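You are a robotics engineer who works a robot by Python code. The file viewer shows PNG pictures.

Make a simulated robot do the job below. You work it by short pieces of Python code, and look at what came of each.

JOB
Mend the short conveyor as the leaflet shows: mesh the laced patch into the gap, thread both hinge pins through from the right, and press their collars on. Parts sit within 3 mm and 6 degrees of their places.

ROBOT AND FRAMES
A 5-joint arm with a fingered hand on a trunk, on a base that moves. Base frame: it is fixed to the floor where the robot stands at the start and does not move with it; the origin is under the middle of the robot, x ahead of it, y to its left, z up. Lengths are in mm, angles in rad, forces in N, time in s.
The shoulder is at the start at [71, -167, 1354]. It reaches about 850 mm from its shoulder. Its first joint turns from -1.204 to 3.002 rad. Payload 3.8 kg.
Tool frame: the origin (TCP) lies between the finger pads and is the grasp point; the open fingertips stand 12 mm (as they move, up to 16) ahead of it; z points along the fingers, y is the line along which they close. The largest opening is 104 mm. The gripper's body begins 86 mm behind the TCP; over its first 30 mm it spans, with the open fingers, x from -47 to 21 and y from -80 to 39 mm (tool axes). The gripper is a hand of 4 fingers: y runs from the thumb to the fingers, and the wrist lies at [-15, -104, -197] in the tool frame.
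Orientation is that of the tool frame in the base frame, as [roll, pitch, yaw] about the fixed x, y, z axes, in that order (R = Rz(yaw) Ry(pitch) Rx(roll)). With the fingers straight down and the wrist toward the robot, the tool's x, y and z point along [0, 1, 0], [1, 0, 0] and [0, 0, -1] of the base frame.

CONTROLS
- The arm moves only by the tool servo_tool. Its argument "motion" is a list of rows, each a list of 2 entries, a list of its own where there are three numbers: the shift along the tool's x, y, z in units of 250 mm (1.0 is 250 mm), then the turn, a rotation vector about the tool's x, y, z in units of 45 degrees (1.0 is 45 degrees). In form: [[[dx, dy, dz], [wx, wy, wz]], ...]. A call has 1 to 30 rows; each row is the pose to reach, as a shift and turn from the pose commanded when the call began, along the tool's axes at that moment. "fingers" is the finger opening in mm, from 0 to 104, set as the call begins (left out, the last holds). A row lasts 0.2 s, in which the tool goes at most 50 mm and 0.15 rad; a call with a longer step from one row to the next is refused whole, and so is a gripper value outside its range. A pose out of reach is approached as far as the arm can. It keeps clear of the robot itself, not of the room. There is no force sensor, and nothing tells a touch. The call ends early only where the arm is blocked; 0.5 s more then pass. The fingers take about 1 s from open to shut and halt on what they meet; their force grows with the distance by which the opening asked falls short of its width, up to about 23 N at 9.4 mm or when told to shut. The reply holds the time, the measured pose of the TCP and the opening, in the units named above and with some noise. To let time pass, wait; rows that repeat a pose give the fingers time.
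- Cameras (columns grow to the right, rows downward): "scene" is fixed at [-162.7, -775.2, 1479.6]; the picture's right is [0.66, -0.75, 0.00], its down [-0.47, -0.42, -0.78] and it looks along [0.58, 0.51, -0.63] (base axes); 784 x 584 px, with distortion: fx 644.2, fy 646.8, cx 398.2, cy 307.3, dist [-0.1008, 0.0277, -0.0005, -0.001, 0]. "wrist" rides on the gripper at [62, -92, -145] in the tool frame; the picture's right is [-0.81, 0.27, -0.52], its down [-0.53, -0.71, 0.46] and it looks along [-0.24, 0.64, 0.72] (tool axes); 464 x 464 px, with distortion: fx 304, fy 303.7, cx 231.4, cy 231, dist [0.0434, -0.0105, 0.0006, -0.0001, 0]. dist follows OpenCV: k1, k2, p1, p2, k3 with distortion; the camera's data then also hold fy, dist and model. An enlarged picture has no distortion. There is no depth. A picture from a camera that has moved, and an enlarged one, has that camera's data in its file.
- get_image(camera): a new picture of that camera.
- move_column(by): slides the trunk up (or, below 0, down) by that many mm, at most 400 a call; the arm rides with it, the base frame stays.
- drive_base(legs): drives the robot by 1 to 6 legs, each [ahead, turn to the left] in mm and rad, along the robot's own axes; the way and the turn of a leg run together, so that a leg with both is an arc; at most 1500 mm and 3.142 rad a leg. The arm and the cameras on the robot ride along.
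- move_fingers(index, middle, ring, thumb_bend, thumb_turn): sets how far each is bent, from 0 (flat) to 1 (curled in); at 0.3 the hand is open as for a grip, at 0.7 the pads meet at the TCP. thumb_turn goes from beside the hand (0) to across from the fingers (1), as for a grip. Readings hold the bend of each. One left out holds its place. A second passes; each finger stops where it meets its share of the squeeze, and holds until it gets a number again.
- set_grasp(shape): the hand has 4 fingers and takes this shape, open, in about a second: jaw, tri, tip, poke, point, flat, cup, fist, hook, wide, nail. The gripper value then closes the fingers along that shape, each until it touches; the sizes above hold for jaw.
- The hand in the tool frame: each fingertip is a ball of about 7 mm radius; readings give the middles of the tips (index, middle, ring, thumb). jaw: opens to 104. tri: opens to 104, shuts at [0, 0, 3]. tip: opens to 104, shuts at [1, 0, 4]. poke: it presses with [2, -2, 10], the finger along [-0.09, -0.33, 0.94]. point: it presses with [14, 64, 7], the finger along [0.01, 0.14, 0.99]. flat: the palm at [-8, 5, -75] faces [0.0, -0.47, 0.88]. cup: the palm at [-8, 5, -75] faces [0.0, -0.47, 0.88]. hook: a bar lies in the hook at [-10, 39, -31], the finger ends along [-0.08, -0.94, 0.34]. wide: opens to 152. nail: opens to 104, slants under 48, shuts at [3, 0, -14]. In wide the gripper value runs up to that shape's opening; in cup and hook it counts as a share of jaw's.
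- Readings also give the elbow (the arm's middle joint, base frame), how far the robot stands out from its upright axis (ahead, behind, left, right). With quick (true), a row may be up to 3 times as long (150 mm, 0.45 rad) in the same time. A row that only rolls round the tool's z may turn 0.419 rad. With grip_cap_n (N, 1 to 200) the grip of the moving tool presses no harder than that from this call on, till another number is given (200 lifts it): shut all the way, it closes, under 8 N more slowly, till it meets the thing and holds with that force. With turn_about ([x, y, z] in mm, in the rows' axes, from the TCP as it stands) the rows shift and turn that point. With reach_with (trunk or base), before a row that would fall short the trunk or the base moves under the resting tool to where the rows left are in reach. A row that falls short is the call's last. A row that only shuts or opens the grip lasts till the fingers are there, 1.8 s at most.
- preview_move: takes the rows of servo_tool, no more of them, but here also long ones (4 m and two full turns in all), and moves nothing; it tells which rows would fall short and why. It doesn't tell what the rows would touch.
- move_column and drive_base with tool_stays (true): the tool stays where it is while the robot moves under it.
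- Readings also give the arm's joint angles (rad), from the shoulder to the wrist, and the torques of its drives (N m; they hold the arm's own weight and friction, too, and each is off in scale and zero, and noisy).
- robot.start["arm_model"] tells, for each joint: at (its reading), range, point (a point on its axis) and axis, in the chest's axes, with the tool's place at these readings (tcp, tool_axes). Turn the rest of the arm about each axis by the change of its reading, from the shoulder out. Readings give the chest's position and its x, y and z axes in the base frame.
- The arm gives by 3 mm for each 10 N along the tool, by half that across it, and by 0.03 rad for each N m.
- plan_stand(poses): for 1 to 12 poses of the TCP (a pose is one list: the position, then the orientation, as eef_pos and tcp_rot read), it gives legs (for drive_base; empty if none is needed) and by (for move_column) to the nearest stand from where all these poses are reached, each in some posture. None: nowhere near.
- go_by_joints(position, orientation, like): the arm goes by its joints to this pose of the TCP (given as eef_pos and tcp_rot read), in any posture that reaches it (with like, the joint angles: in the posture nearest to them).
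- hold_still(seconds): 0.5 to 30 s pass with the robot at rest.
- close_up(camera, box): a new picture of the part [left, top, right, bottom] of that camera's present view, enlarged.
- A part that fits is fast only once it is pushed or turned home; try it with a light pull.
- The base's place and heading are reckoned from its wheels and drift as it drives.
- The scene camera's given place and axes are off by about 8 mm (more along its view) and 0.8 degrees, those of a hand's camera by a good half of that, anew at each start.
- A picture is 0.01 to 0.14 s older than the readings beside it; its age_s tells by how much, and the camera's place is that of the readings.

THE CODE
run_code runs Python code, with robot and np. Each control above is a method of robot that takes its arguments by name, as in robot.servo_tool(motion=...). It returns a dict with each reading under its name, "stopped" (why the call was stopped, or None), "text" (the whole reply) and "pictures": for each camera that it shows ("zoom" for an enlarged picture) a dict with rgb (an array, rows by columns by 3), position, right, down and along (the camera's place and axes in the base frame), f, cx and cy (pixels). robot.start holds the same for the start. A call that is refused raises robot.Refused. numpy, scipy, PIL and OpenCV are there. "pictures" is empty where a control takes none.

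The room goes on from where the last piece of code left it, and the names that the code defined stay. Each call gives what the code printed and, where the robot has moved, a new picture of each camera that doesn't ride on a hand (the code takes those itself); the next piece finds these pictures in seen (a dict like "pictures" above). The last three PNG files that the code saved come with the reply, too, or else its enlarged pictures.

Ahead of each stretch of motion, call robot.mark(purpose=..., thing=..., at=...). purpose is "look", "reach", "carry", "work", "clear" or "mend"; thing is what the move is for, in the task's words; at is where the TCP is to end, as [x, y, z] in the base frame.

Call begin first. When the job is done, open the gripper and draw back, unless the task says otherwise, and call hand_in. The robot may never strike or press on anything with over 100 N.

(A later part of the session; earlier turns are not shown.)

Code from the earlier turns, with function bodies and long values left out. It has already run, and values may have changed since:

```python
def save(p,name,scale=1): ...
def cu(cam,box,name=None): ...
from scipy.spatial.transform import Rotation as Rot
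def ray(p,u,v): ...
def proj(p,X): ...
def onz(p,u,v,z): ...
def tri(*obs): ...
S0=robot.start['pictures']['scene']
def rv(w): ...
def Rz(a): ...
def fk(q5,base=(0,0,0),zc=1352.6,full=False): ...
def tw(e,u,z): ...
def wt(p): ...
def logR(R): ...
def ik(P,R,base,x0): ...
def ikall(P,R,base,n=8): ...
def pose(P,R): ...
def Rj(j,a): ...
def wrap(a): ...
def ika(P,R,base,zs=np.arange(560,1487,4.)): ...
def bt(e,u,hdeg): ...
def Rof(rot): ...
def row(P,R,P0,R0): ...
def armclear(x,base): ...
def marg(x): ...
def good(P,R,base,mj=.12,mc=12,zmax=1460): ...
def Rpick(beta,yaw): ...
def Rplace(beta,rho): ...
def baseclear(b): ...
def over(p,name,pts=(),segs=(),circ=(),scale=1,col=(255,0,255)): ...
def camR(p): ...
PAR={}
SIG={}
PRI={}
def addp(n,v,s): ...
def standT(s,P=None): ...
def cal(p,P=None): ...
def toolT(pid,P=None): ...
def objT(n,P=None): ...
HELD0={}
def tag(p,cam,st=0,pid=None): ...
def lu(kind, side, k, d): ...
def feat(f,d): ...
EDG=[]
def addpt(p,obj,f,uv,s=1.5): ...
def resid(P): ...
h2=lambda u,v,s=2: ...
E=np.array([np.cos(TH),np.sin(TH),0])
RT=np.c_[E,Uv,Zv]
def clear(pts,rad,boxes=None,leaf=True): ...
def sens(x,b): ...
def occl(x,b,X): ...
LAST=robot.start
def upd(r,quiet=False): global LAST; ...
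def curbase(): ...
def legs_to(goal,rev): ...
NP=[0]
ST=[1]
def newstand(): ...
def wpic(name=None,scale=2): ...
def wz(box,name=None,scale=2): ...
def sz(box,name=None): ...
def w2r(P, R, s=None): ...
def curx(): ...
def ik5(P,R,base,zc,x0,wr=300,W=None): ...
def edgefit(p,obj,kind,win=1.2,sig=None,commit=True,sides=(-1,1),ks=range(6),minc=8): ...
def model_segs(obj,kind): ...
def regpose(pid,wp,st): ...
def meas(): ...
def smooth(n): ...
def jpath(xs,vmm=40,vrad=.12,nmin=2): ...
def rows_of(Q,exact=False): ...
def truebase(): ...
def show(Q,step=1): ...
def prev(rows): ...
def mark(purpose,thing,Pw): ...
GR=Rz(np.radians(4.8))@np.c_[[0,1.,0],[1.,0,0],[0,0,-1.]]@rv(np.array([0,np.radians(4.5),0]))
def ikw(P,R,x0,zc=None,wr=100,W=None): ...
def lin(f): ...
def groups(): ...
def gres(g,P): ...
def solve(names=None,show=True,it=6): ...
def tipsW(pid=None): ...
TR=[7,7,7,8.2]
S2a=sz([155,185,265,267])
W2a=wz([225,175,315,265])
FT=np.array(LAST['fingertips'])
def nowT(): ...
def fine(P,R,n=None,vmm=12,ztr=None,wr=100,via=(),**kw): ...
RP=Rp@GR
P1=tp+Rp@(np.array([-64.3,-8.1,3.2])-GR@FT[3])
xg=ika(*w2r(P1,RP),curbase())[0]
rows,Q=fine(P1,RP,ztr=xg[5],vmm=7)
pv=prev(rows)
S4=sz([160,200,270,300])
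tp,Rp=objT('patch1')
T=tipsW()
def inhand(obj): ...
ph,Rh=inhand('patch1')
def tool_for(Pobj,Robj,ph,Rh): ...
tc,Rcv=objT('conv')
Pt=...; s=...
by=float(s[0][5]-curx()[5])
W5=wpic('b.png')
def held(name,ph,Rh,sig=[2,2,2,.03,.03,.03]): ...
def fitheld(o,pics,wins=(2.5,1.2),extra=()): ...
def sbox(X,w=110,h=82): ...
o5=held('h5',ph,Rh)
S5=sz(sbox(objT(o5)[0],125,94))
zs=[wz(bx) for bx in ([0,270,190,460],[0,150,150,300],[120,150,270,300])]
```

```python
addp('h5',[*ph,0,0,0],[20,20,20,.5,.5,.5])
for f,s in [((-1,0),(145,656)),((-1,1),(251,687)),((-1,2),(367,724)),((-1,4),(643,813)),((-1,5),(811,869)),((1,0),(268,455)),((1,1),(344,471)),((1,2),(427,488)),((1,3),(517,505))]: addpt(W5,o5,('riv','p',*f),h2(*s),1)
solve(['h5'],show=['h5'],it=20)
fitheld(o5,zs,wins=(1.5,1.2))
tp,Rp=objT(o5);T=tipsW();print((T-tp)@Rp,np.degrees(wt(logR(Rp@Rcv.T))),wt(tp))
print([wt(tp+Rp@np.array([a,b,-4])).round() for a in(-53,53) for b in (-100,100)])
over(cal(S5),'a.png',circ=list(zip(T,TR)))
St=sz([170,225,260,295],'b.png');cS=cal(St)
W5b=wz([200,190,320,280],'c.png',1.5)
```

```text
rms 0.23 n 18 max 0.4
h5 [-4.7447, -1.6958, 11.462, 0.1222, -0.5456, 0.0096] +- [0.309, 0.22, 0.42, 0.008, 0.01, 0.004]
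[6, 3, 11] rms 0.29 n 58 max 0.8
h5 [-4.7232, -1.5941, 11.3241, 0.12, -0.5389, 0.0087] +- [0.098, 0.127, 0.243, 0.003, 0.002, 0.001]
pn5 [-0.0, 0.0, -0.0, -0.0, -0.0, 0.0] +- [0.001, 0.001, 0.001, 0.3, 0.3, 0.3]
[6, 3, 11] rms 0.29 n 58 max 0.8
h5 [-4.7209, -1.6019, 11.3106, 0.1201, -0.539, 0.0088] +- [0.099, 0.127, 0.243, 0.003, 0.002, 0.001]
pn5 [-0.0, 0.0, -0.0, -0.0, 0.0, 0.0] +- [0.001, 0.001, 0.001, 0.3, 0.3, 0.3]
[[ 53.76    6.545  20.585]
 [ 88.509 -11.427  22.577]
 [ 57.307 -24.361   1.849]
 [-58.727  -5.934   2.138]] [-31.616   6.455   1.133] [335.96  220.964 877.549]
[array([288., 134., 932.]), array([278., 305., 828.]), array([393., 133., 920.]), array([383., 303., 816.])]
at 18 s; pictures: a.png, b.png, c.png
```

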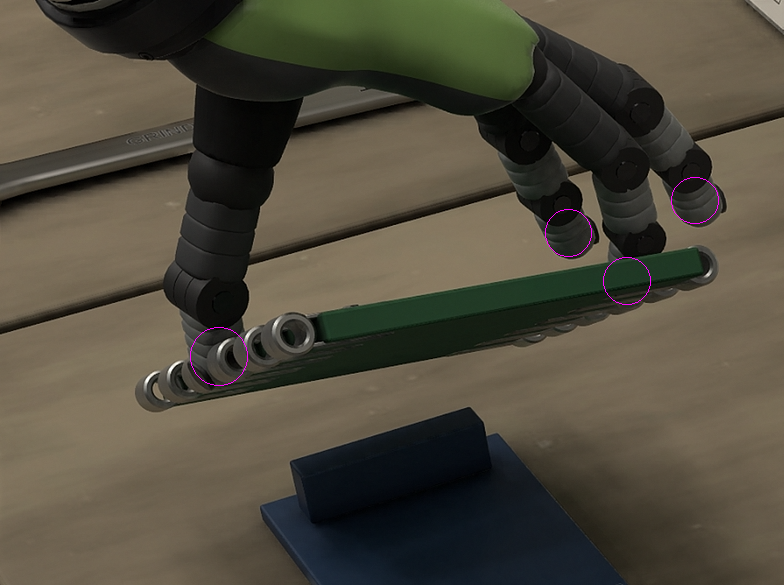

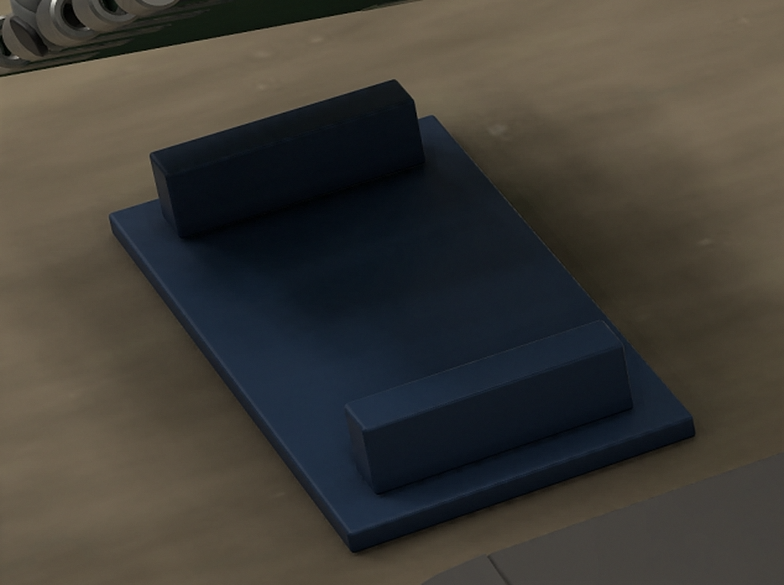

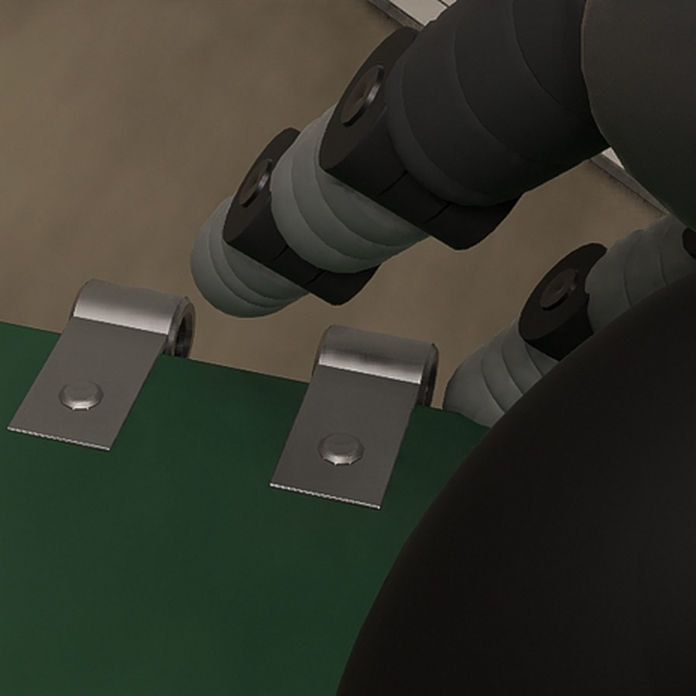

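```python
mark('mend','laced patch',P1)
r=upd(robot.move_fingers(index=.22),True)
r=upd(robot.move_column(by=-76.5))
W6=wpic('b.png')
addp('patch2',PAR['patch1'],[5,5,2,.05,.05,.05])
S6=sz([160,200,270,300])
zs=[wz(bx) for bx in ([0,270,190,460],[0,150,150,300],[120,150,270,300])]
def fitobj(o,pics,wins=(3,2,1.2),kind='p',extra=()):
    for w in wins:
        EDG[:]=[e for e in EDG if not(e[1]==o and any(e[0] is p for p in pics))]
        n=[len(edgefit(p,o,kind,win=w)) for p in pics];print(n,end=' ')
        nm=[o[0] if isinstance(o,tuple) else o,'pn%d'%NP[0]]+list(extra)
        if sum(n): solve(nm,show=nm if w==wins[-1] else False)
fitobj('patch2',[S6]+zs)
tp,Rp=objT('patch2');T=tipsW();print((T-tp)@Rp,PAR['patch2']-PAR['patch0'])
over(cal(S6),'a.png',circ=list(zip(T,TR)),segs=model_segs('patch2','p'))
```

```text
t 21.3 stop None tcp(e,u,z) [348.6 232.7 814.2] rot [-3.138, -0.087, 1.413] gap 113.9 
  q [-0.48, 0.635, 0.0, 1.861, 0.0, -0.935, 1.208] chest [-96.6, 271.6, 1359.0] base [-95.8, 269.6, 0.587] 
  tips [[6.7, 67.8, -1.7], [-10.4, 88.8, -5.1], [-29.5, 54.6, 0.9], [-2.6, -60.2, -1.3]] bend [0.23, 0.12, 0.33, 0.1, 1.0] tq [1.19, 6.36, 0.17, 5.59, 0.0, 0.43, -0.04]
[13, 3, 4, 8] [26, 3, 5, 10] [28, 3, 5, 10] rms 0.43 n 92 max 1.0
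patch2 [382.3573, 131.8085, 811.1521, -0.0227, 0.033, -0.2484] +- [0.175, 0.286, 0.208, 0.001, 0.001, 0.001]
pn6 [-0.0019, -0.0027, -0.0002, 1.0974, -0.6114, -0.0852] +- [0.001, 0.001, 0.001, 0.216, 0.253, 0.231]
[[ 67.473  11.937   8.687]
 [ 89.806  -3.589  10.954]
 [ 57.531 -24.781   2.029]
 [-59.195  -8.044   3.538]] [-1.775 -2.059  3.214 -0.022  0.033  0.006]
at 21 s; pictures: scene, b.png, a.png
```

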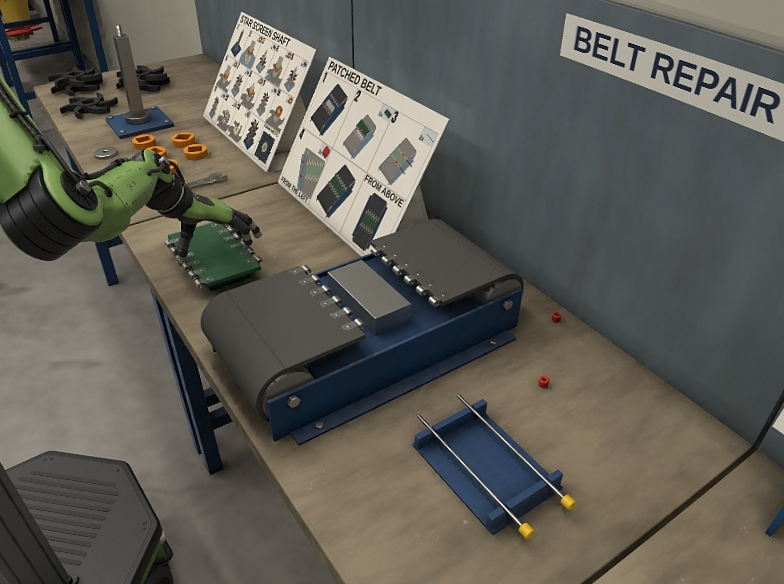

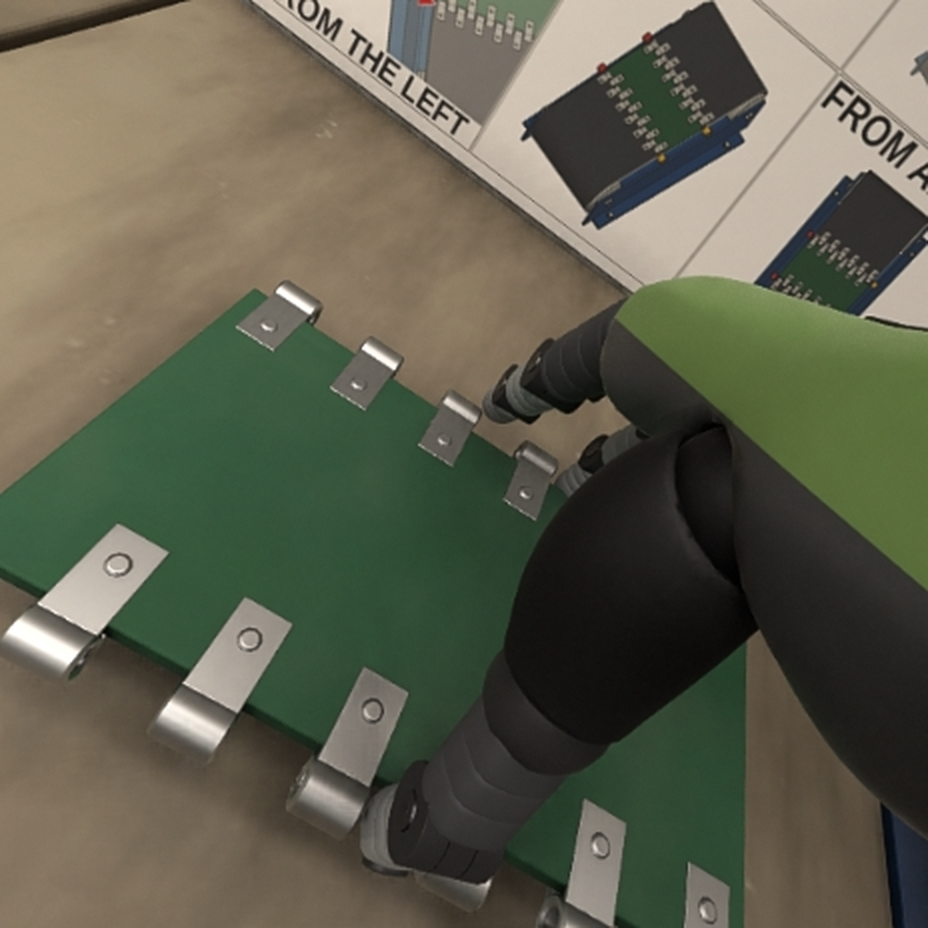

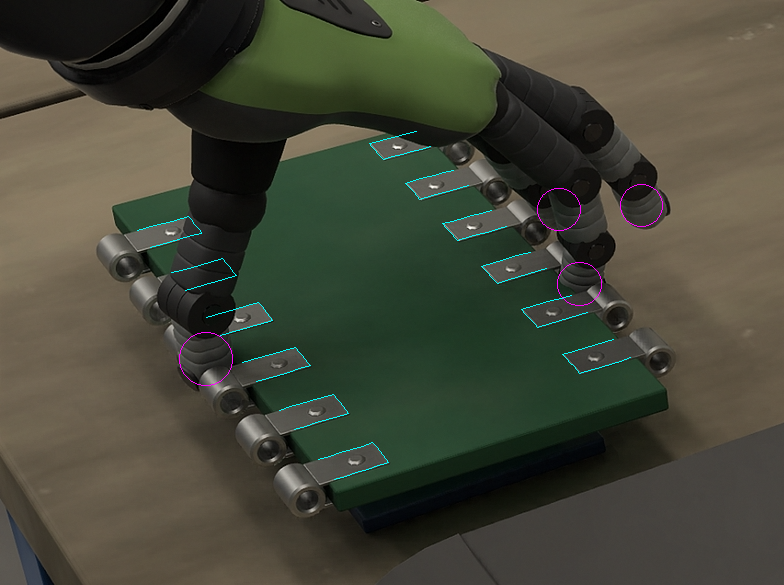

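```python
r=upd(robot.move_fingers(ring=.24,thumb_bend=.245))
W7=wpic()
addp('patch3',PAR['patch0']+[-1.8,-2,0,0,0,.006],[5,5,.5,.003,.003,.05])
PRI['patch3'][2:5]=PAR['patch0'][2:5]
S7=sz([160,200,270,300]);WB3=([0,270,190,460],[0,150,150,300],[120,150,270,300])
fitobj('patch3',[S7]+[wz(bx) for bx in WB3])
tp,Rp=objT('patch3');T=tipsW();print((T-tp)@Rp)
FC=np.array([[6.7,58,3.1],[-28.6,56,1.0],[-1.3,-61,0]])
P,R=nowT();print('closed now',(FC@R.T+P-tp)@Rp)
goal=np.array([[58.5,9.4,-.7],[58.5,-25.9,-.7],[-60,-8,-.3]])
def fitpose(FC,goal):
    Rr,_=Rot.align_vectors(goal-goal.mean(0),FC-FC.mean(0));Rr=Rr.as_matrix();return goal.mean(0)-Rr@FC.mean(0),Rr
pg,GR=fitpose(FC,goal);pg[0]-=1;P1=tp+Rp@pg;RP=Rp@GR;print((FC@GR.T+pg),np.degrees(wt(logR(RP@R.T))),wt(P1-P))
rows,Q=fine(P1,RP,n=3,wr=200);print(prev(rows));p_,r_=fk(Q[-1][:5],curbase(),Q[-1][5])
over(cal(S7),'a.png',circ=list(zip(T,TR)),segs=model_segs('patch3','p'))
```

```text
t 22.7 stop None tcp(e,u,z) [347.8 232.6 813.4] rot [-3.134, -0.084, 1.412] gap 115.2 
  q [-0.482, 0.634, 0.0, 1.861, 0.0, -0.935, 1.206] chest [-96.8, 271.5, 1359.0] base [-95.8, 269.6, 0.587] 
  tips [[7.3, 69.9, -1.4], [-10.4, 88.8, -5.1], [-29.1, 67.3, -1.6], [-4.8, -59.4, 0.4]] bend [0.22, 0.12, 0.24, 0.33, 1.0] tq [0.54, 6.38, 0.16, 4.98, -0.01, 0.33, 0.04]
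[25, 3, 4, 10] [26, 3, 4, 10] [28, 3, 4, 10] rms 0.37 n 90 max 0.9
patch3 [383.4603, 131.6435, 808.2729, -0.0007, -0.0001, -0.2371] +- [0.166, 0.269, 0.195, 0.001, 0.001, 0.001]
pn7 [-0.0011, 0.0022, -0.0003, 0.072, -0.3991, -0.6792] +- [0.001, 0.001, 0.001, 0.215, 0.245, 0.23]
[[ 68.089  11.744   7.369]
 [ 88.239  -4.811   9.407]
 [ 68.05  -24.643   4.579]
 [-60.057  -9.335   5.828]]
closed now [[ 56.192  10.669   2.95 ]
 [ 56.704 -24.737   2.139]
 [-61.892  -6.003   6.532]]
[[ 57.108   9.402  -0.699]
 [ 57.832 -26.01   -0.701]
 [-60.94   -7.892  -0.3  ]] [-1.249 -1.749  0.324] [ 0.934 -1.526 -5.128]
fine n 3 end err [ 1.49 -0.39  0.82] [0.31 1.64 0.49] x [  -0.473    0.628    1.841   -0.926    1.177 1359.   ]
every row is in reach
at 23 s; pictures: scene, a.png
```

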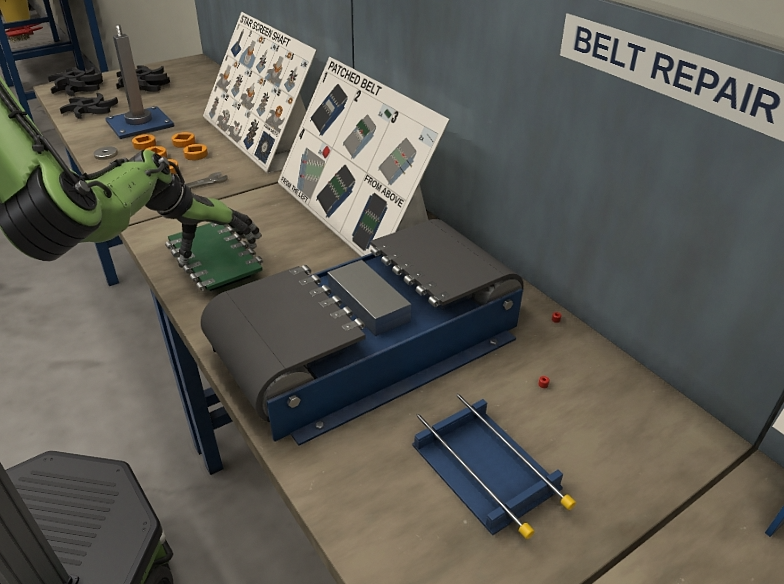

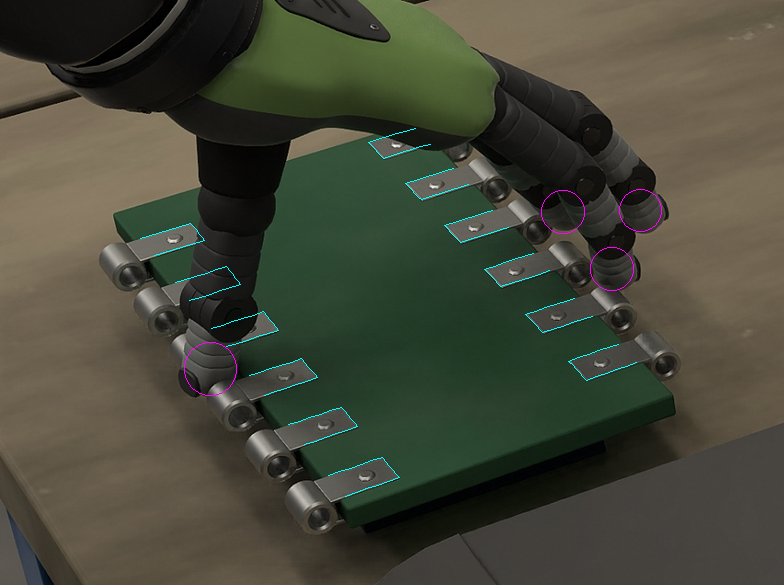

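```python
r=upd(robot.move_fingers(thumb_bend=.22,thumb_turn=.98))
W8=wpic()
addp('patch4',PAR['patch3'],[2,2,.2,.001,.001,.02])
S8=sz([160,200,270,300])
fitobj('patch4',[S8]+[wz(bx) for bx in WB3],wins=(2,1.2))
tp,Rp=objT('patch4');T=tipsW();print((T-tp)@Rp)
over(cal(sz([165,225,235,277])),'a.png',circ=list(zip(T,TR)))
over(cal(wz([120,345,239,464])),'c.png',circ=list(zip(T,TR)),scale=1.5)
```

```text
t 24.0 stop None tcp(e,u,z) [349.8 233.  813.8] rot [-3.134, -0.084, 1.412] gap 122.0 
  q [-0.478, 0.632, 0.0, 1.859, 0.0, -0.935, 1.204] chest [-96.6, 271.5, 1359.0] base [-95.8, 269.6, 0.587] 
  tips [[7.3, 69.9, -1.4], [-10.4, 88.8, -5.1], [-28.5, 68.0, -3.4], [1.8, -64.9, -1.7]] bend [0.22, 0.12, 0.24, 0.23, 0.97] tq [0.68, 6.32, 0.18, 5.0, 0.01, 0.36, 0.03]
[20, 0, 2, 10] [26, 3, 5, 10] rms 0.33 n 88 max 1.0
patch4 [382.7812, 133.2866, 808.2651, -0.0008, 0.0001, -0.262] +- [0.128, 0.202, 0.144, 0.001, 0.001, 0.001]
pn8 [-0.0008, -0.0011, 0.0001, 0.4101, -0.1812, 0.1015] +- [0.001, 0.001, 0.001, 0.204, 0.22, 0.218]
[[ 69.689  12.816   7.044]
 [ 90.249  -3.214   9.174]
 [ 71.266 -23.043   6.074]
 [-63.942  -5.725   7.511]]
at 24 s; pictures: scene, a.png, c.png
```

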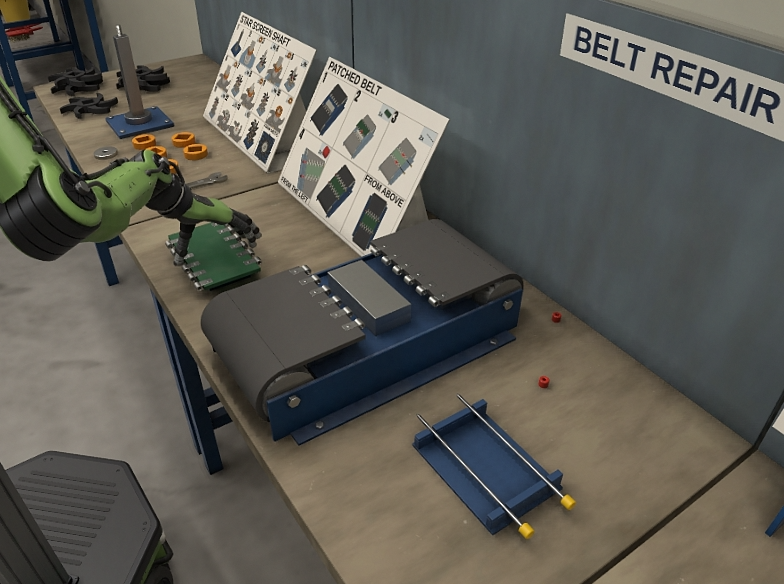

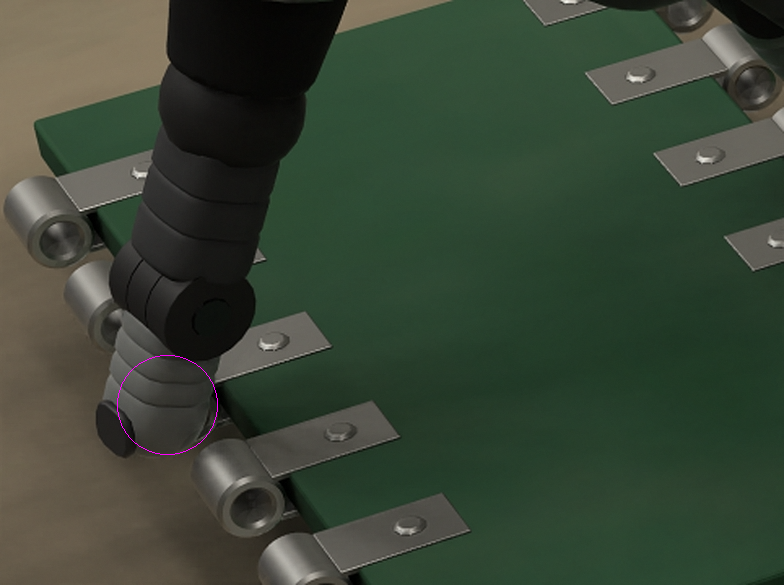

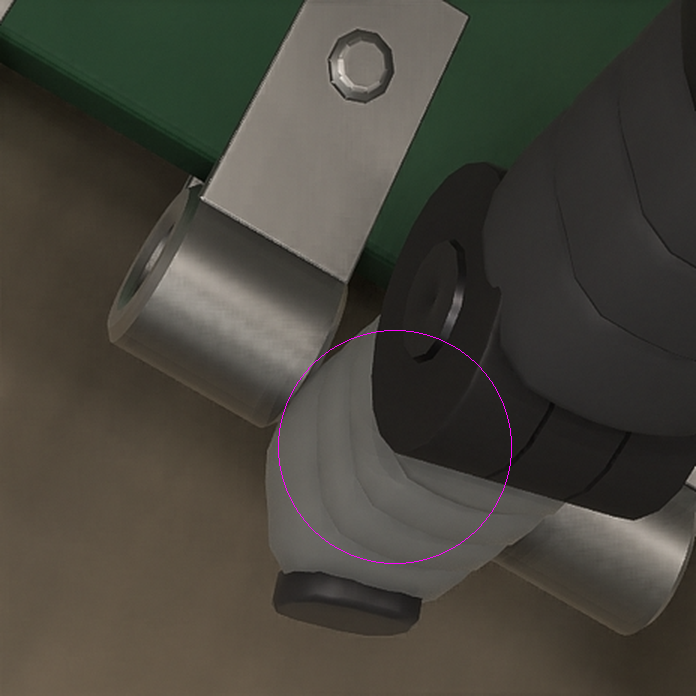

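```python
FC=np.array([[6.6,58,3.0],[-28.3,57,1.0],[0,-61,.5]])
P,R=nowT();cn=(FC@R.T+P-tp)@Rp;print(cn)
d=np.array([.5,-(cn[:,1]-[9.4,-25.6,-7.8]).mean(),-1.6-cn[:2,2].mean()]);print(d)
P1=P+Rp@d;RP=R
rows,Q=fine(P1,RP,n=3,wr=30);pv=prev(rows);print(pv)
mark('mend','laced patch',P1)
r=upd(robot.servo_tool(motion=rows))
W9=wpic()
addp('patch5',PAR['patch4'],[2,2,.2,.001,.001,.02])
S9=sz([160,200,270,300])
fitobj('patch5',[S9]+[wz(bx) for bx in WB3],wins=(2,1.2))
tp,Rp=objT('patch5');T=tipsW();print((T-tp)@Rp);P,R=nowT();print((FC@R.T+P-tp)@Rp)
over(cal(sz([165,205,275,287])),'a.png',circ=list(zip(T,TR)))
over(cal(wz([200,160,320,280])),'b.png',circ=list(zip(T,TR)),scale=1.5)
over(cal(wz([120,345,239,464])),'c.png',circ=list(zip(T,TR)),scale=1.5)
```

```text
[[ 57.857  11.33    2.656]
 [ 60.243 -23.549   1.757]
 [-59.916  -6.952   5.151]]
[ 0.5   -1.61  -3.807]
fine n 3 end err [ 0. -0.  0.] [0.01 0.08 0.02] x [  -0.477    0.629    1.844   -0.921    1.201 1359.   ]
every row is in reach
t 25.1 stop None tcp(e,u,z) [348.2 229.9 810.1] rot [-3.134, -0.087, 1.416] gap 114.9 
  q [-0.48, 0.628, 0.0, 1.847, 0.0, -0.922, 1.199] chest [-97.0, 271.2, 1359.0] base [-95.8, 269.6, 0.587] 
  tips [[7.3, 69.9, -1.4], [-10.4, 88.8, -5.1], [-28.2, 68.1, -1.3], [6.9, -59.6, 1.6]] bend [0.22, 0.12, 0.24, 0.33, 0.96] tq [1.21, 6.11, 0.17, 5.31, 0.02, 0.57, 0.16]
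[13, 0, 0, 0] [26, 0, 0, 0] rms 0.42 n 52 max 0.8
patch5 [385.6229, 135.6877, 808.3164, -0.0009, 0.0003, -0.3093] +- [0.169, 0.272, 0.193, 0.001, 0.001, 0.001]
pn9 [0.0, 0.0, 0.0, 0.0, 0.0, 0.0] +- [0.002, 0.002, 0.002, 0.3, 0.3, 0.3]
[[ 66.775  12.471   3.687]
 [ 88.121  -2.509   5.719]
 [ 70.156 -22.779   0.604]
 [-61.324  -6.67    1.761]]
[[ 55.015  10.398  -0.655]
 [ 59.143 -24.316  -1.602]
 [-61.682 -13.768   2.286]]
at 25 s; pictures: scene, a.png, b.png, c.png
```

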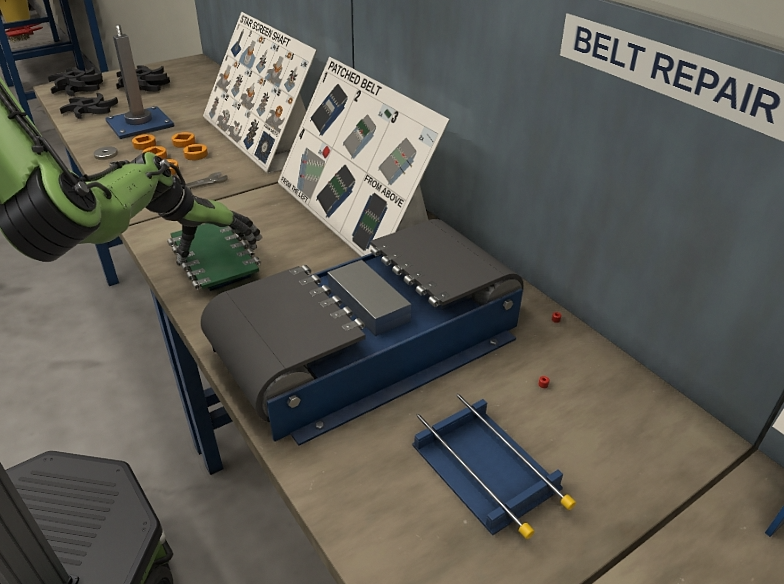

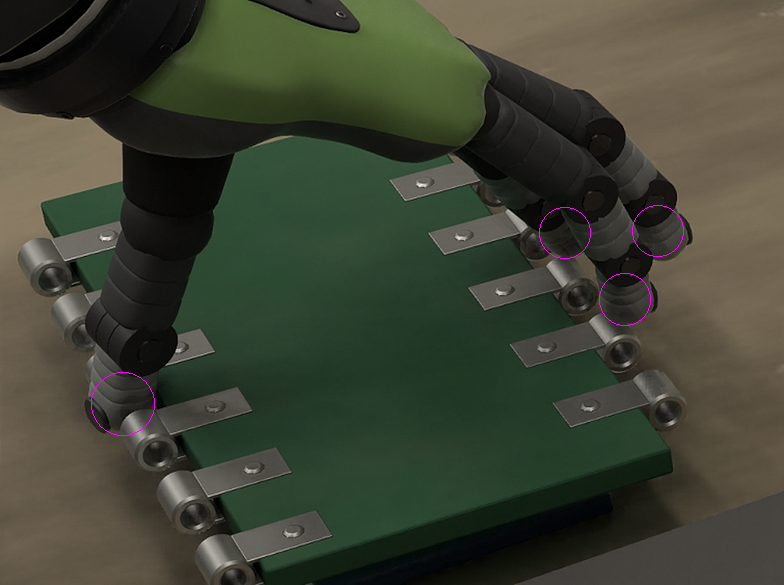

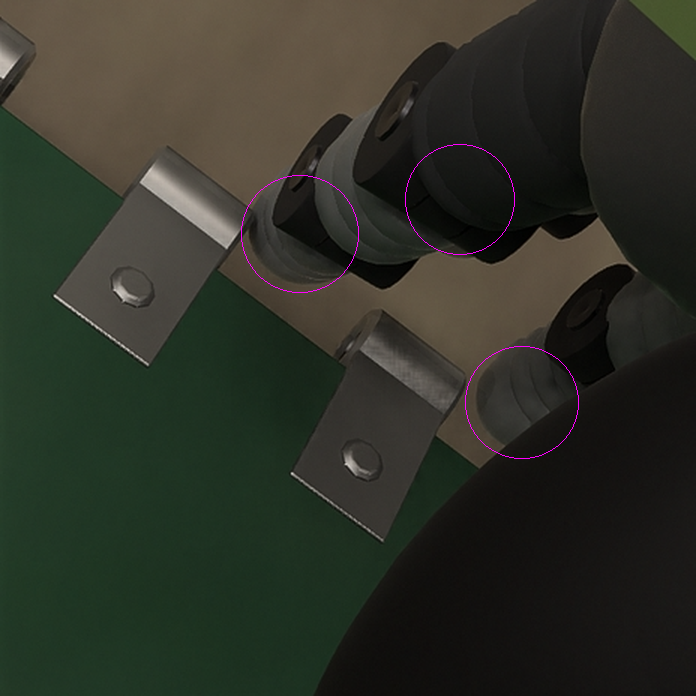

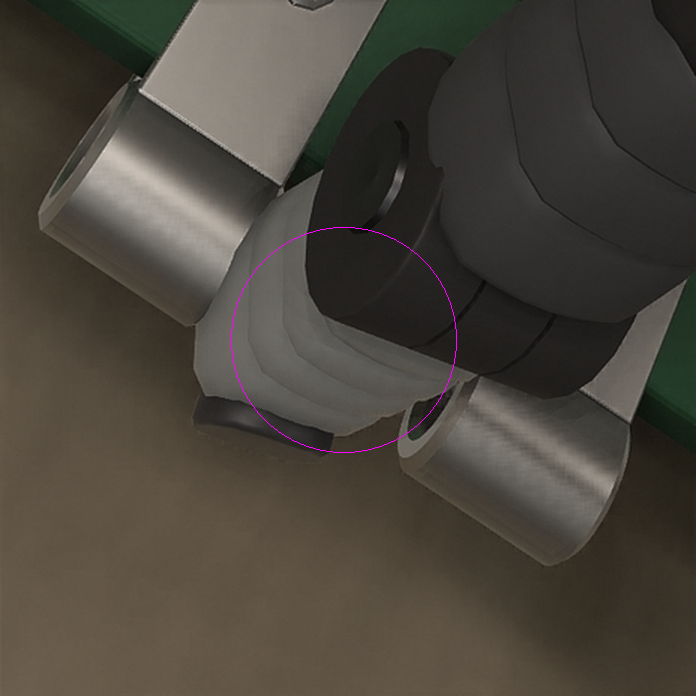

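```python
r=upd(robot.set_grasp(shape='wide'))
W10=wpic('c.png')
addp('patch6',PAR['patch5'],[4,4,.2,.001,.001,.05])
S10=sz([160,200,270,300])
fitobj('patch6',[S10],wins=(4,3,2))
fitobj('patch6',[S10]+[wz(bx) for bx in WB3],wins=(2,1.2))
tp,Rp=objT('patch6');T=tipsW();print((T-tp)@Rp);P,R=nowT();print((FC@R.T+P-tp)@Rp)
over(cal(sz([160,205,270,287])),'a.png',circ=list(zip(T,TR)),segs=model_segs('patch6','p'))
```

```text
t 26.2 stop None tcp(e,u,z) [349.5 231.4 810.1] rot [-3.134, -0.087, 1.41] gap 149.2 
  q [-0.478, 0.628, 0.0, 1.845, 0.0, -0.922, 1.201] chest [-96.8, 271.5, 1359.0] base [-95.7, 269.6, 0.587] 
  tips [[6.1, 79.8, -12.4], [-11.0, 84.8, -12.7], [-27.8, 79.9, -14.1], [2.7, -82.1, -14.1]] bend [0.16, 0.15, 0.15, 0.0, 1.0] tq [0.38, 6.73, 0.16, 5.32, 0.0, 0.35, 0.07]
[17] [22] [27] rms 0.4 n 54 max 0.8
patch6 [386.3566, 136.5099, 808.3244, -0.0008, 0.0004, -0.321] +- [0.171, 0.275, 0.195, 0.001, 0.001, 0.001]
pn10 [0.0, 0.0, 0.0, 0.0, 0.0, 0.0] +- [0.002, 0.002, 0.002, 0.3, 0.3, 0.3]
[27, 3, 3, 8] [27, 6, 5, 8] rms 0.35 n 92 max 0.9
patch6 [386.5181, 136.7964, 808.1317, -0.0006, 0.0003, -0.3211] +- [0.126, 0.201, 0.143, 0.001, 0.001, 0.001]
pn10 [-0.0014, 0.0002, -0.0006, 0.138, -0.4946, -0.1129] +- [0.001, 0.001, 0.001, 0.197, 0.219, 0.212]
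[[ 77.014  10.662  14.449]
 [ 84.602  -5.418  13.279]
 [ 82.388 -22.833  13.316]
 [-82.342 -18.041  17.257]]
[[ 55.073   9.006  -0.667]
 [ 59.521 -25.67   -1.575]
 [-61.397 -16.23    2.301]]
at 26 s; pictures: scene, c.png, a.png
```

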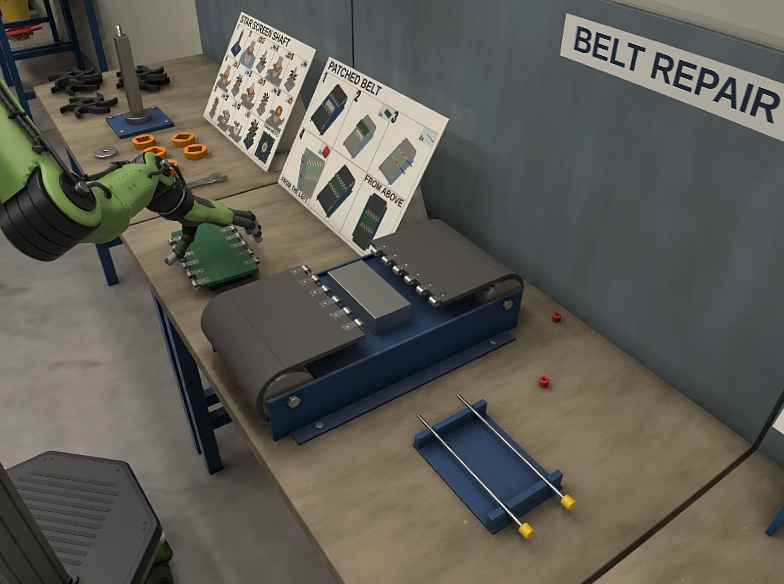

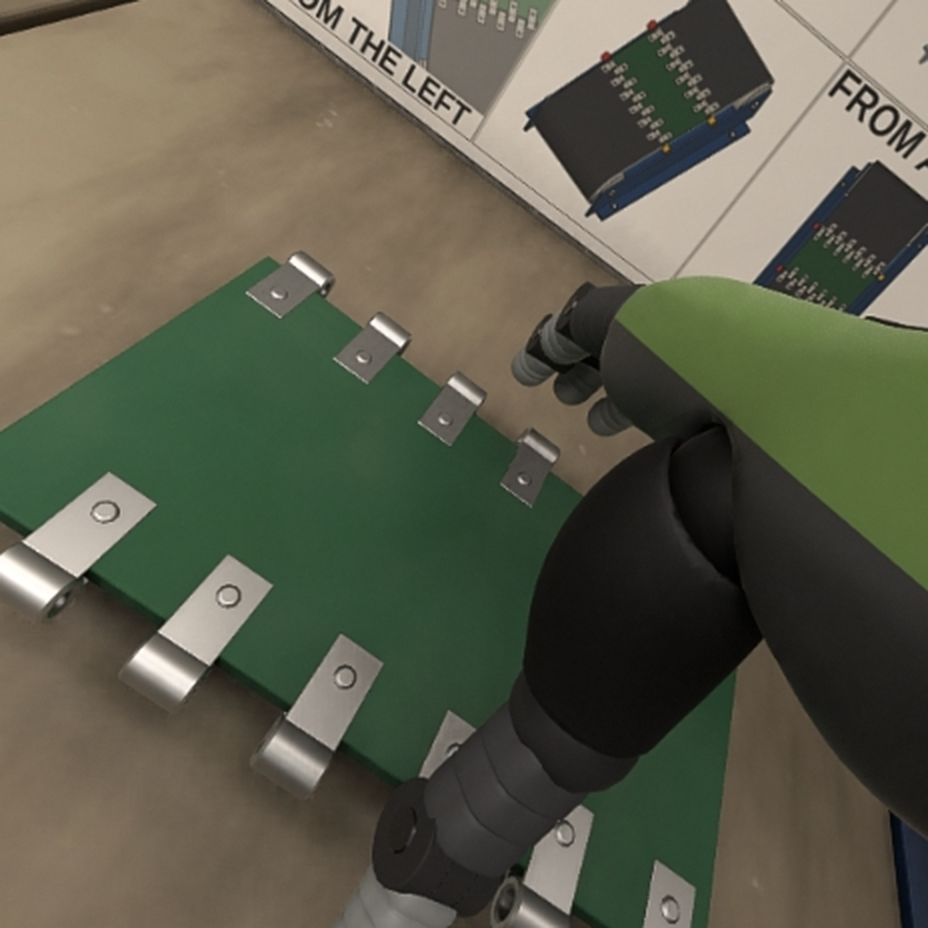

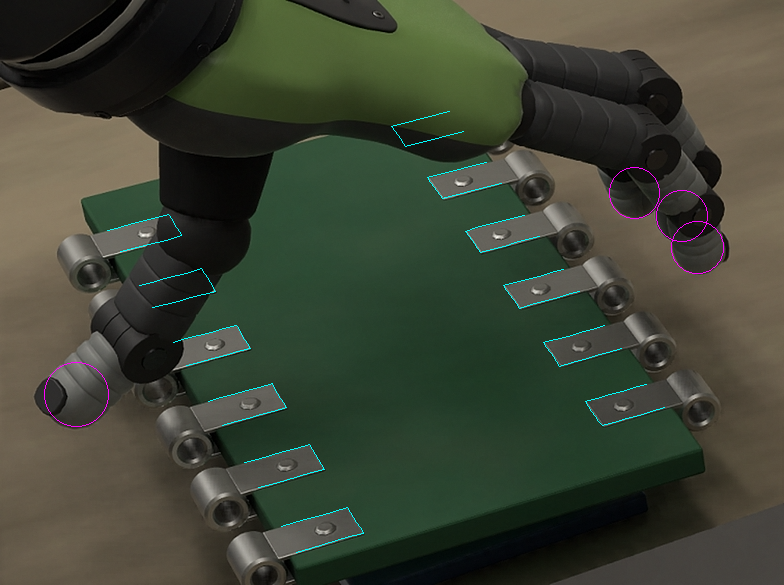

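```python
FC=np.array([[6.2,59,1.5],[-28,59,-.5],[1.5,-61,-2]])
goal=np.array([[59,9.2,-1.2],[59,-25,-1.2],[-61,-8.3,-.5]])
pg,GR=fitpose(FC,goal);P1=tp+Rp@pg;RP=Rp@GR;print((FC@GR.T+pg),np.degrees(wt(logR(RP@R.T))),wt(P1-P))
print(ika(*w2r(P1,RP),curbase()))
Wm=np.diag([100,10,200.])@RT.T
rows,Q=fine(P1,RP,n=3,W=Wm);print(prev(rows))
def predicted(Q):
    b=curbase();x=curx();Pk,Rk=fk(x[:5],b,x[5]);p,r=fk(Q[-1][:5],b,Q[-1][5]);P0,R0=nowT();Rs,_=standT(ST[0])
    return P0+Rs@(p-Pk),Rs@r@Rk.T@Rs.T@R0
Pp,Rq=predicted(Q);print((FC@Rq.T+Pp-tp)@Rp)
```

```text
[[ 57.53    8.905  -1.191]
 [ 60.912 -25.186  -1.211]
 [-61.442  -7.819  -0.497]] [-1.298 -1.783 -3.303] [ 0.799  3.554 -3.575]
[]
fine n 3 end err [ 0.01 -0.    0.  ] [0.01 3.27 0.  ] x [  -0.432    0.593    1.832   -1.004    1.192 1359.   ]
every row is in reach
[[ 57.447   8.902  -4.534]
 [ 60.829 -25.189  -4.633]
 [-61.289  -7.819   2.986]]
at 26 s; pictures: scene
```

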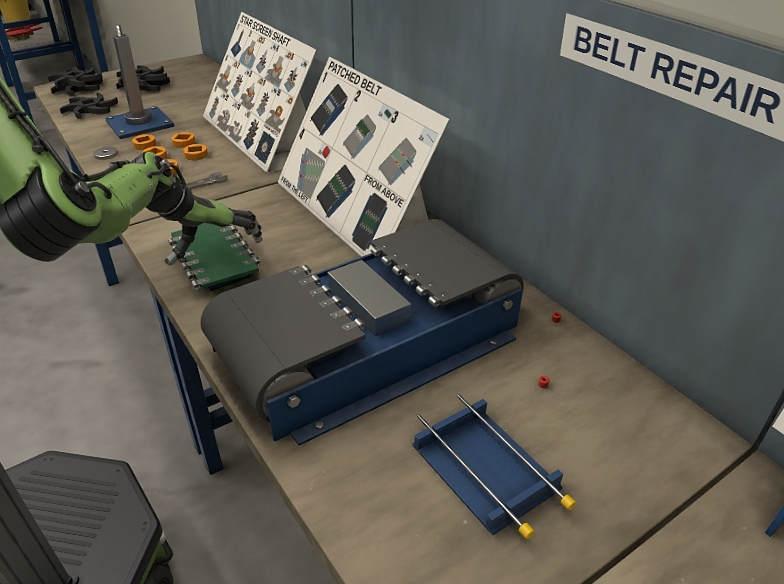

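```python
for dr in (0,1.3,2.5):
  Rg=rv(E*np.radians(dr))@RP
  for zc in range(1360,1199,-20):
    x,e,w=ikw(P1,Rg,curx(),zc,W=Wm);p,r=fk(x[:5],truebase(),zc)
    print(dr,zc,x.round(2),np.degrees(wt(w)).round(2),((FC@r.T+p-tp)@Rp)[:,2].round(1),round(armclear(x,truebase())))
```

```text
0 1360 [  -0.43    0.59    1.83   -1.01    1.19 1360.  ] [0.01 3.35 0.  ] [-4.6 -4.7  3.1] 79
0 1340 [  -0.45    0.63    1.9    -1.05    1.22 1340.  ] [0.01 2.37 0.  ] [-3.6 -3.7  2. ] 80
0 1320 [  -0.48    0.67    1.97   -1.1     1.27 1320.  ] [0.   1.33 0.  ] [-2.6 -2.6  0.9] 80
0 1300 [  -0.5     0.72    2.04   -1.14    1.31 1300.  ] [0.   0.22 0.  ] [-1.4 -1.4 -0.3] 80
0 1280 [  -0.52    0.77    2.11   -1.19    1.36 1280.  ] [-0.   -0.96 -0.  ] [-0.2 -0.2 -1.5] 81
0 1260 [  -0.55    0.83    2.17   -1.23    1.41 1260.  ] [-0.   -2.22 -0.  ] [ 1.1  1.1 -2.9] 81
0 1240 [  -0.57    0.89    2.23   -1.28    1.47 1240.  ] [-0.   -3.56 -0.  ] [ 2.5  2.5 -4.3] 82
0 1220 [  -0.59    0.96    2.29   -1.32    1.54 1220.  ] [ 0. -5. -0.] [ 3.9  4.  -5.8] 82
0 1200 [  -0.62    1.04    2.35   -1.36    1.62 1200.  ] [ 0.01 -6.55 -0.  ] [ 5.5  5.6 -7.5] 82
1.3 1360 [  -0.44    0.6     1.83   -0.98    1.21 1360.  ] [0.01 3.   0.  ] [-4.1 -4.9  2.7] 79
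1.3 1340 [  -0.47    0.64    1.9    -1.02    1.25 1340.  ] [0.   2.07 0.  ] [-3.1 -4.   1.7] 79
1.3 1320 [  -0.49    0.68    1.97   -1.07    1.29 1320.  ] [0.   1.08 0.  ] [-2.1 -2.9  0.6] 80
1.3 1300 [  -0.52    0.73    2.04   -1.11    1.34 1300.  ] [0.   0.03 0.  ] [-1.  -1.8 -0.5] 80
1.3 1280 [  -0.54    0.79    2.1    -1.16    1.39 1280.  ] [-0.  -1.1 -0. ] [ 0.1 -0.7 -1.7] 81
1.3 1260 [  -0.56    0.85    2.17   -1.2     1.45 1260.  ] [-0.   -2.29 -0.  ] [ 1.3  0.6 -3. ] 81
1.3 1240 [  -0.59    0.92    2.23   -1.24    1.52 1240.  ] [ 0.   -3.57 -0.  ] [ 2.6  1.9 -4.3] 81
1.3 1220 [  -0.62    0.99    2.29   -1.29    1.59 1220.  ] [ 0.   -4.94 -0.  ] [ 4.   3.4 -5.8] 82
1.3 1200 [  -0.65    1.08    2.35   -1.33    1.68 1200.  ] [ 0.01 -6.4  -0.  ] [ 5.5  4.9 -7.3] 82
2.5 1360 [  -0.45    0.6     1.82   -0.95    1.23 1360.  ] [0.01 2.72 0.  ] [-3.6 -5.2  2.4] 79
2.5 1340 [  -0.48    0.65    1.9    -0.99    1.27 1340.  ] [0.   1.84 0.  ] [-2.7 -4.3  1.4] 79
2.5 1320 [  -0.51    0.69    1.97   -1.04    1.32 1320.  ] [0.  0.9 0. ] [-1.8 -3.3  0.4] 80
2.5 1300 [  -0.53    0.74    2.04   -1.08    1.37 1300.  ] [-0.   -0.11 -0.  ] [-0.7 -2.2 -0.6] 80
2.5 1280 [  -0.56    0.8     2.1    -1.13    1.42 1280.  ] [-0.   -1.17 -0.  ] [ 0.4 -1.1 -1.8] 80
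2.5 1260 [  -0.58    0.87    2.17   -1.17    1.49 1260.  ] [ 0.   -2.31 -0.  ] [ 1.5  0.1 -3. ] 81
2.5 1240 [  -0.61    0.94    2.23   -1.21    1.56 1240.  ] [ 0.   -3.51 -0.  ] [ 2.8  1.3 -4.3] 81
2.5 1220 [  -0.64    1.02    2.29   -1.26    1.64 1220.  ] [ 0.01 -4.79 -0.  ] [ 4.1  2.7 -5.6] 81
2.5 1200 [  -0.68    1.12    2.34   -1.3     1.74 1200.  ] [ 0.02 -6.14  0.  ] [ 5.4  4.1 -7.1] 81
at 26 s; pictures: none, as the robot has not moved
```

```python
xg,e,w=ikw(P1,RP,curx(),1297,W=Wm);print(xg,e,np.degrees(w))
xh=xg.copy();xh[5]=curx()[5]
Q=jpath([xh],vmm=20);show(Q);rows=rows_of(Q);pv=prev(rows);print(pv)
if pv.startswith('every'):
    r=upd(robot.servo_tool(motion=rows,fingers=132))
    W11=wpic();EDG[:]=[e for e in EDG if e[0] is not None]
    fitobj('patch6',[wz(bx) for bx in ([0,300,164,464],[60,200,220,360],[160,200,290,330],[230,340,354,464])],wins=(2,1.2))
    tp,Rp=objT('patch6');T=tipsW();print((T-tp)@Rp);P,R=nowT();print((FC@R.T+P-tp)@Rp)
    over(cal(sz(sbox(P))),'a.png',circ=list(zip(T,TR)))
    over(cal(wz([215,145,335,265])),'b.png',circ=list(zip(T,TR)),scale=1.5)
    over(cal(wz([120,345,239,464])),'c.png',circ=list(zip(T,TR)),scale=1.5)
```

```text
[  -0.505    0.727    2.05    -1.15     1.317 1297.   ] [ 0. -0.  0.] [0.013 0.05  0.   ]
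[  -0.48    0.65    1.88   -0.97    1.22 1359.  ] [339. 224. 822.] z [-0.01  0.08 -1.  ] x [-0.08  0.99  0.08] clr 95
[  -0.49    0.68    1.95   -1.04    1.26 1359.  ] [340. 225. 840.] z [ 0.    0.07 -1.  ] x [-0.06  1.    0.07] clr 113
[  -0.5     0.71    2.01   -1.11    1.29 1359.  ] [340. 226. 858.] z [ 0.01  0.06 -1.  ] x [-0.04  1.    0.06] clr 131
[  -0.5     0.73    2.05   -1.15    1.32 1359.  ] [339. 226. 869.] z [ 0.02  0.06 -1.  ] x [-0.03  1.    0.06] clr 143
every row is in reach
t 28.2 stop None tcp(e,u,z) [350.9 233.1 867.3] rot [3.122, -0.058, 1.351] gap 132.8 
  q [-0.506, 0.731, 0.0, 2.047, 0.0, -1.148, 1.323] chest [-96.7, 271.6, 1359.0] base [-95.8, 269.6, 0.587] 
  tips [[5.8, 72.2, -5.5], [-11.2, 72.8, -5.0], [-27.1, 74.2, -7.8], [-0.8, -74.1, -6.8]] bend [0.22, 0.22, 0.21, 0.0, 1.0] tq [0.48, 6.78, 0.19, 4.79, 0.01, 0.3, 0.08]
[6, 11, 9, 3] [8, 13, 9, 3] rms 0.31 n 158 max 1.0
patch6 [386.5028, 136.7972, 808.1403, -0.0006, 0.0001, -0.321] +- [0.051, 0.042, 0.052, 0.001, 0.001, 0.001]
pn11 [-0.0006, -0.0016, 0.0001, 0.5537, -0.1435, -0.0436] +- [0.001, 0.001, 0.001, 0.202, 0.196, 0.167]
[[ 71.459   7.851  67.197]
 [ 73.702  -8.956  65.749]
 [ 76.586 -24.786  67.675]
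 [-73.527 -12.734  65.168]]
[[ 58.386   7.397  59.965]
 [ 61.653 -26.705  60.03 ]
 [-60.641  -8.92   60.771]]
at 28 s; pictures: scene, a.png, b.png, c.png
```

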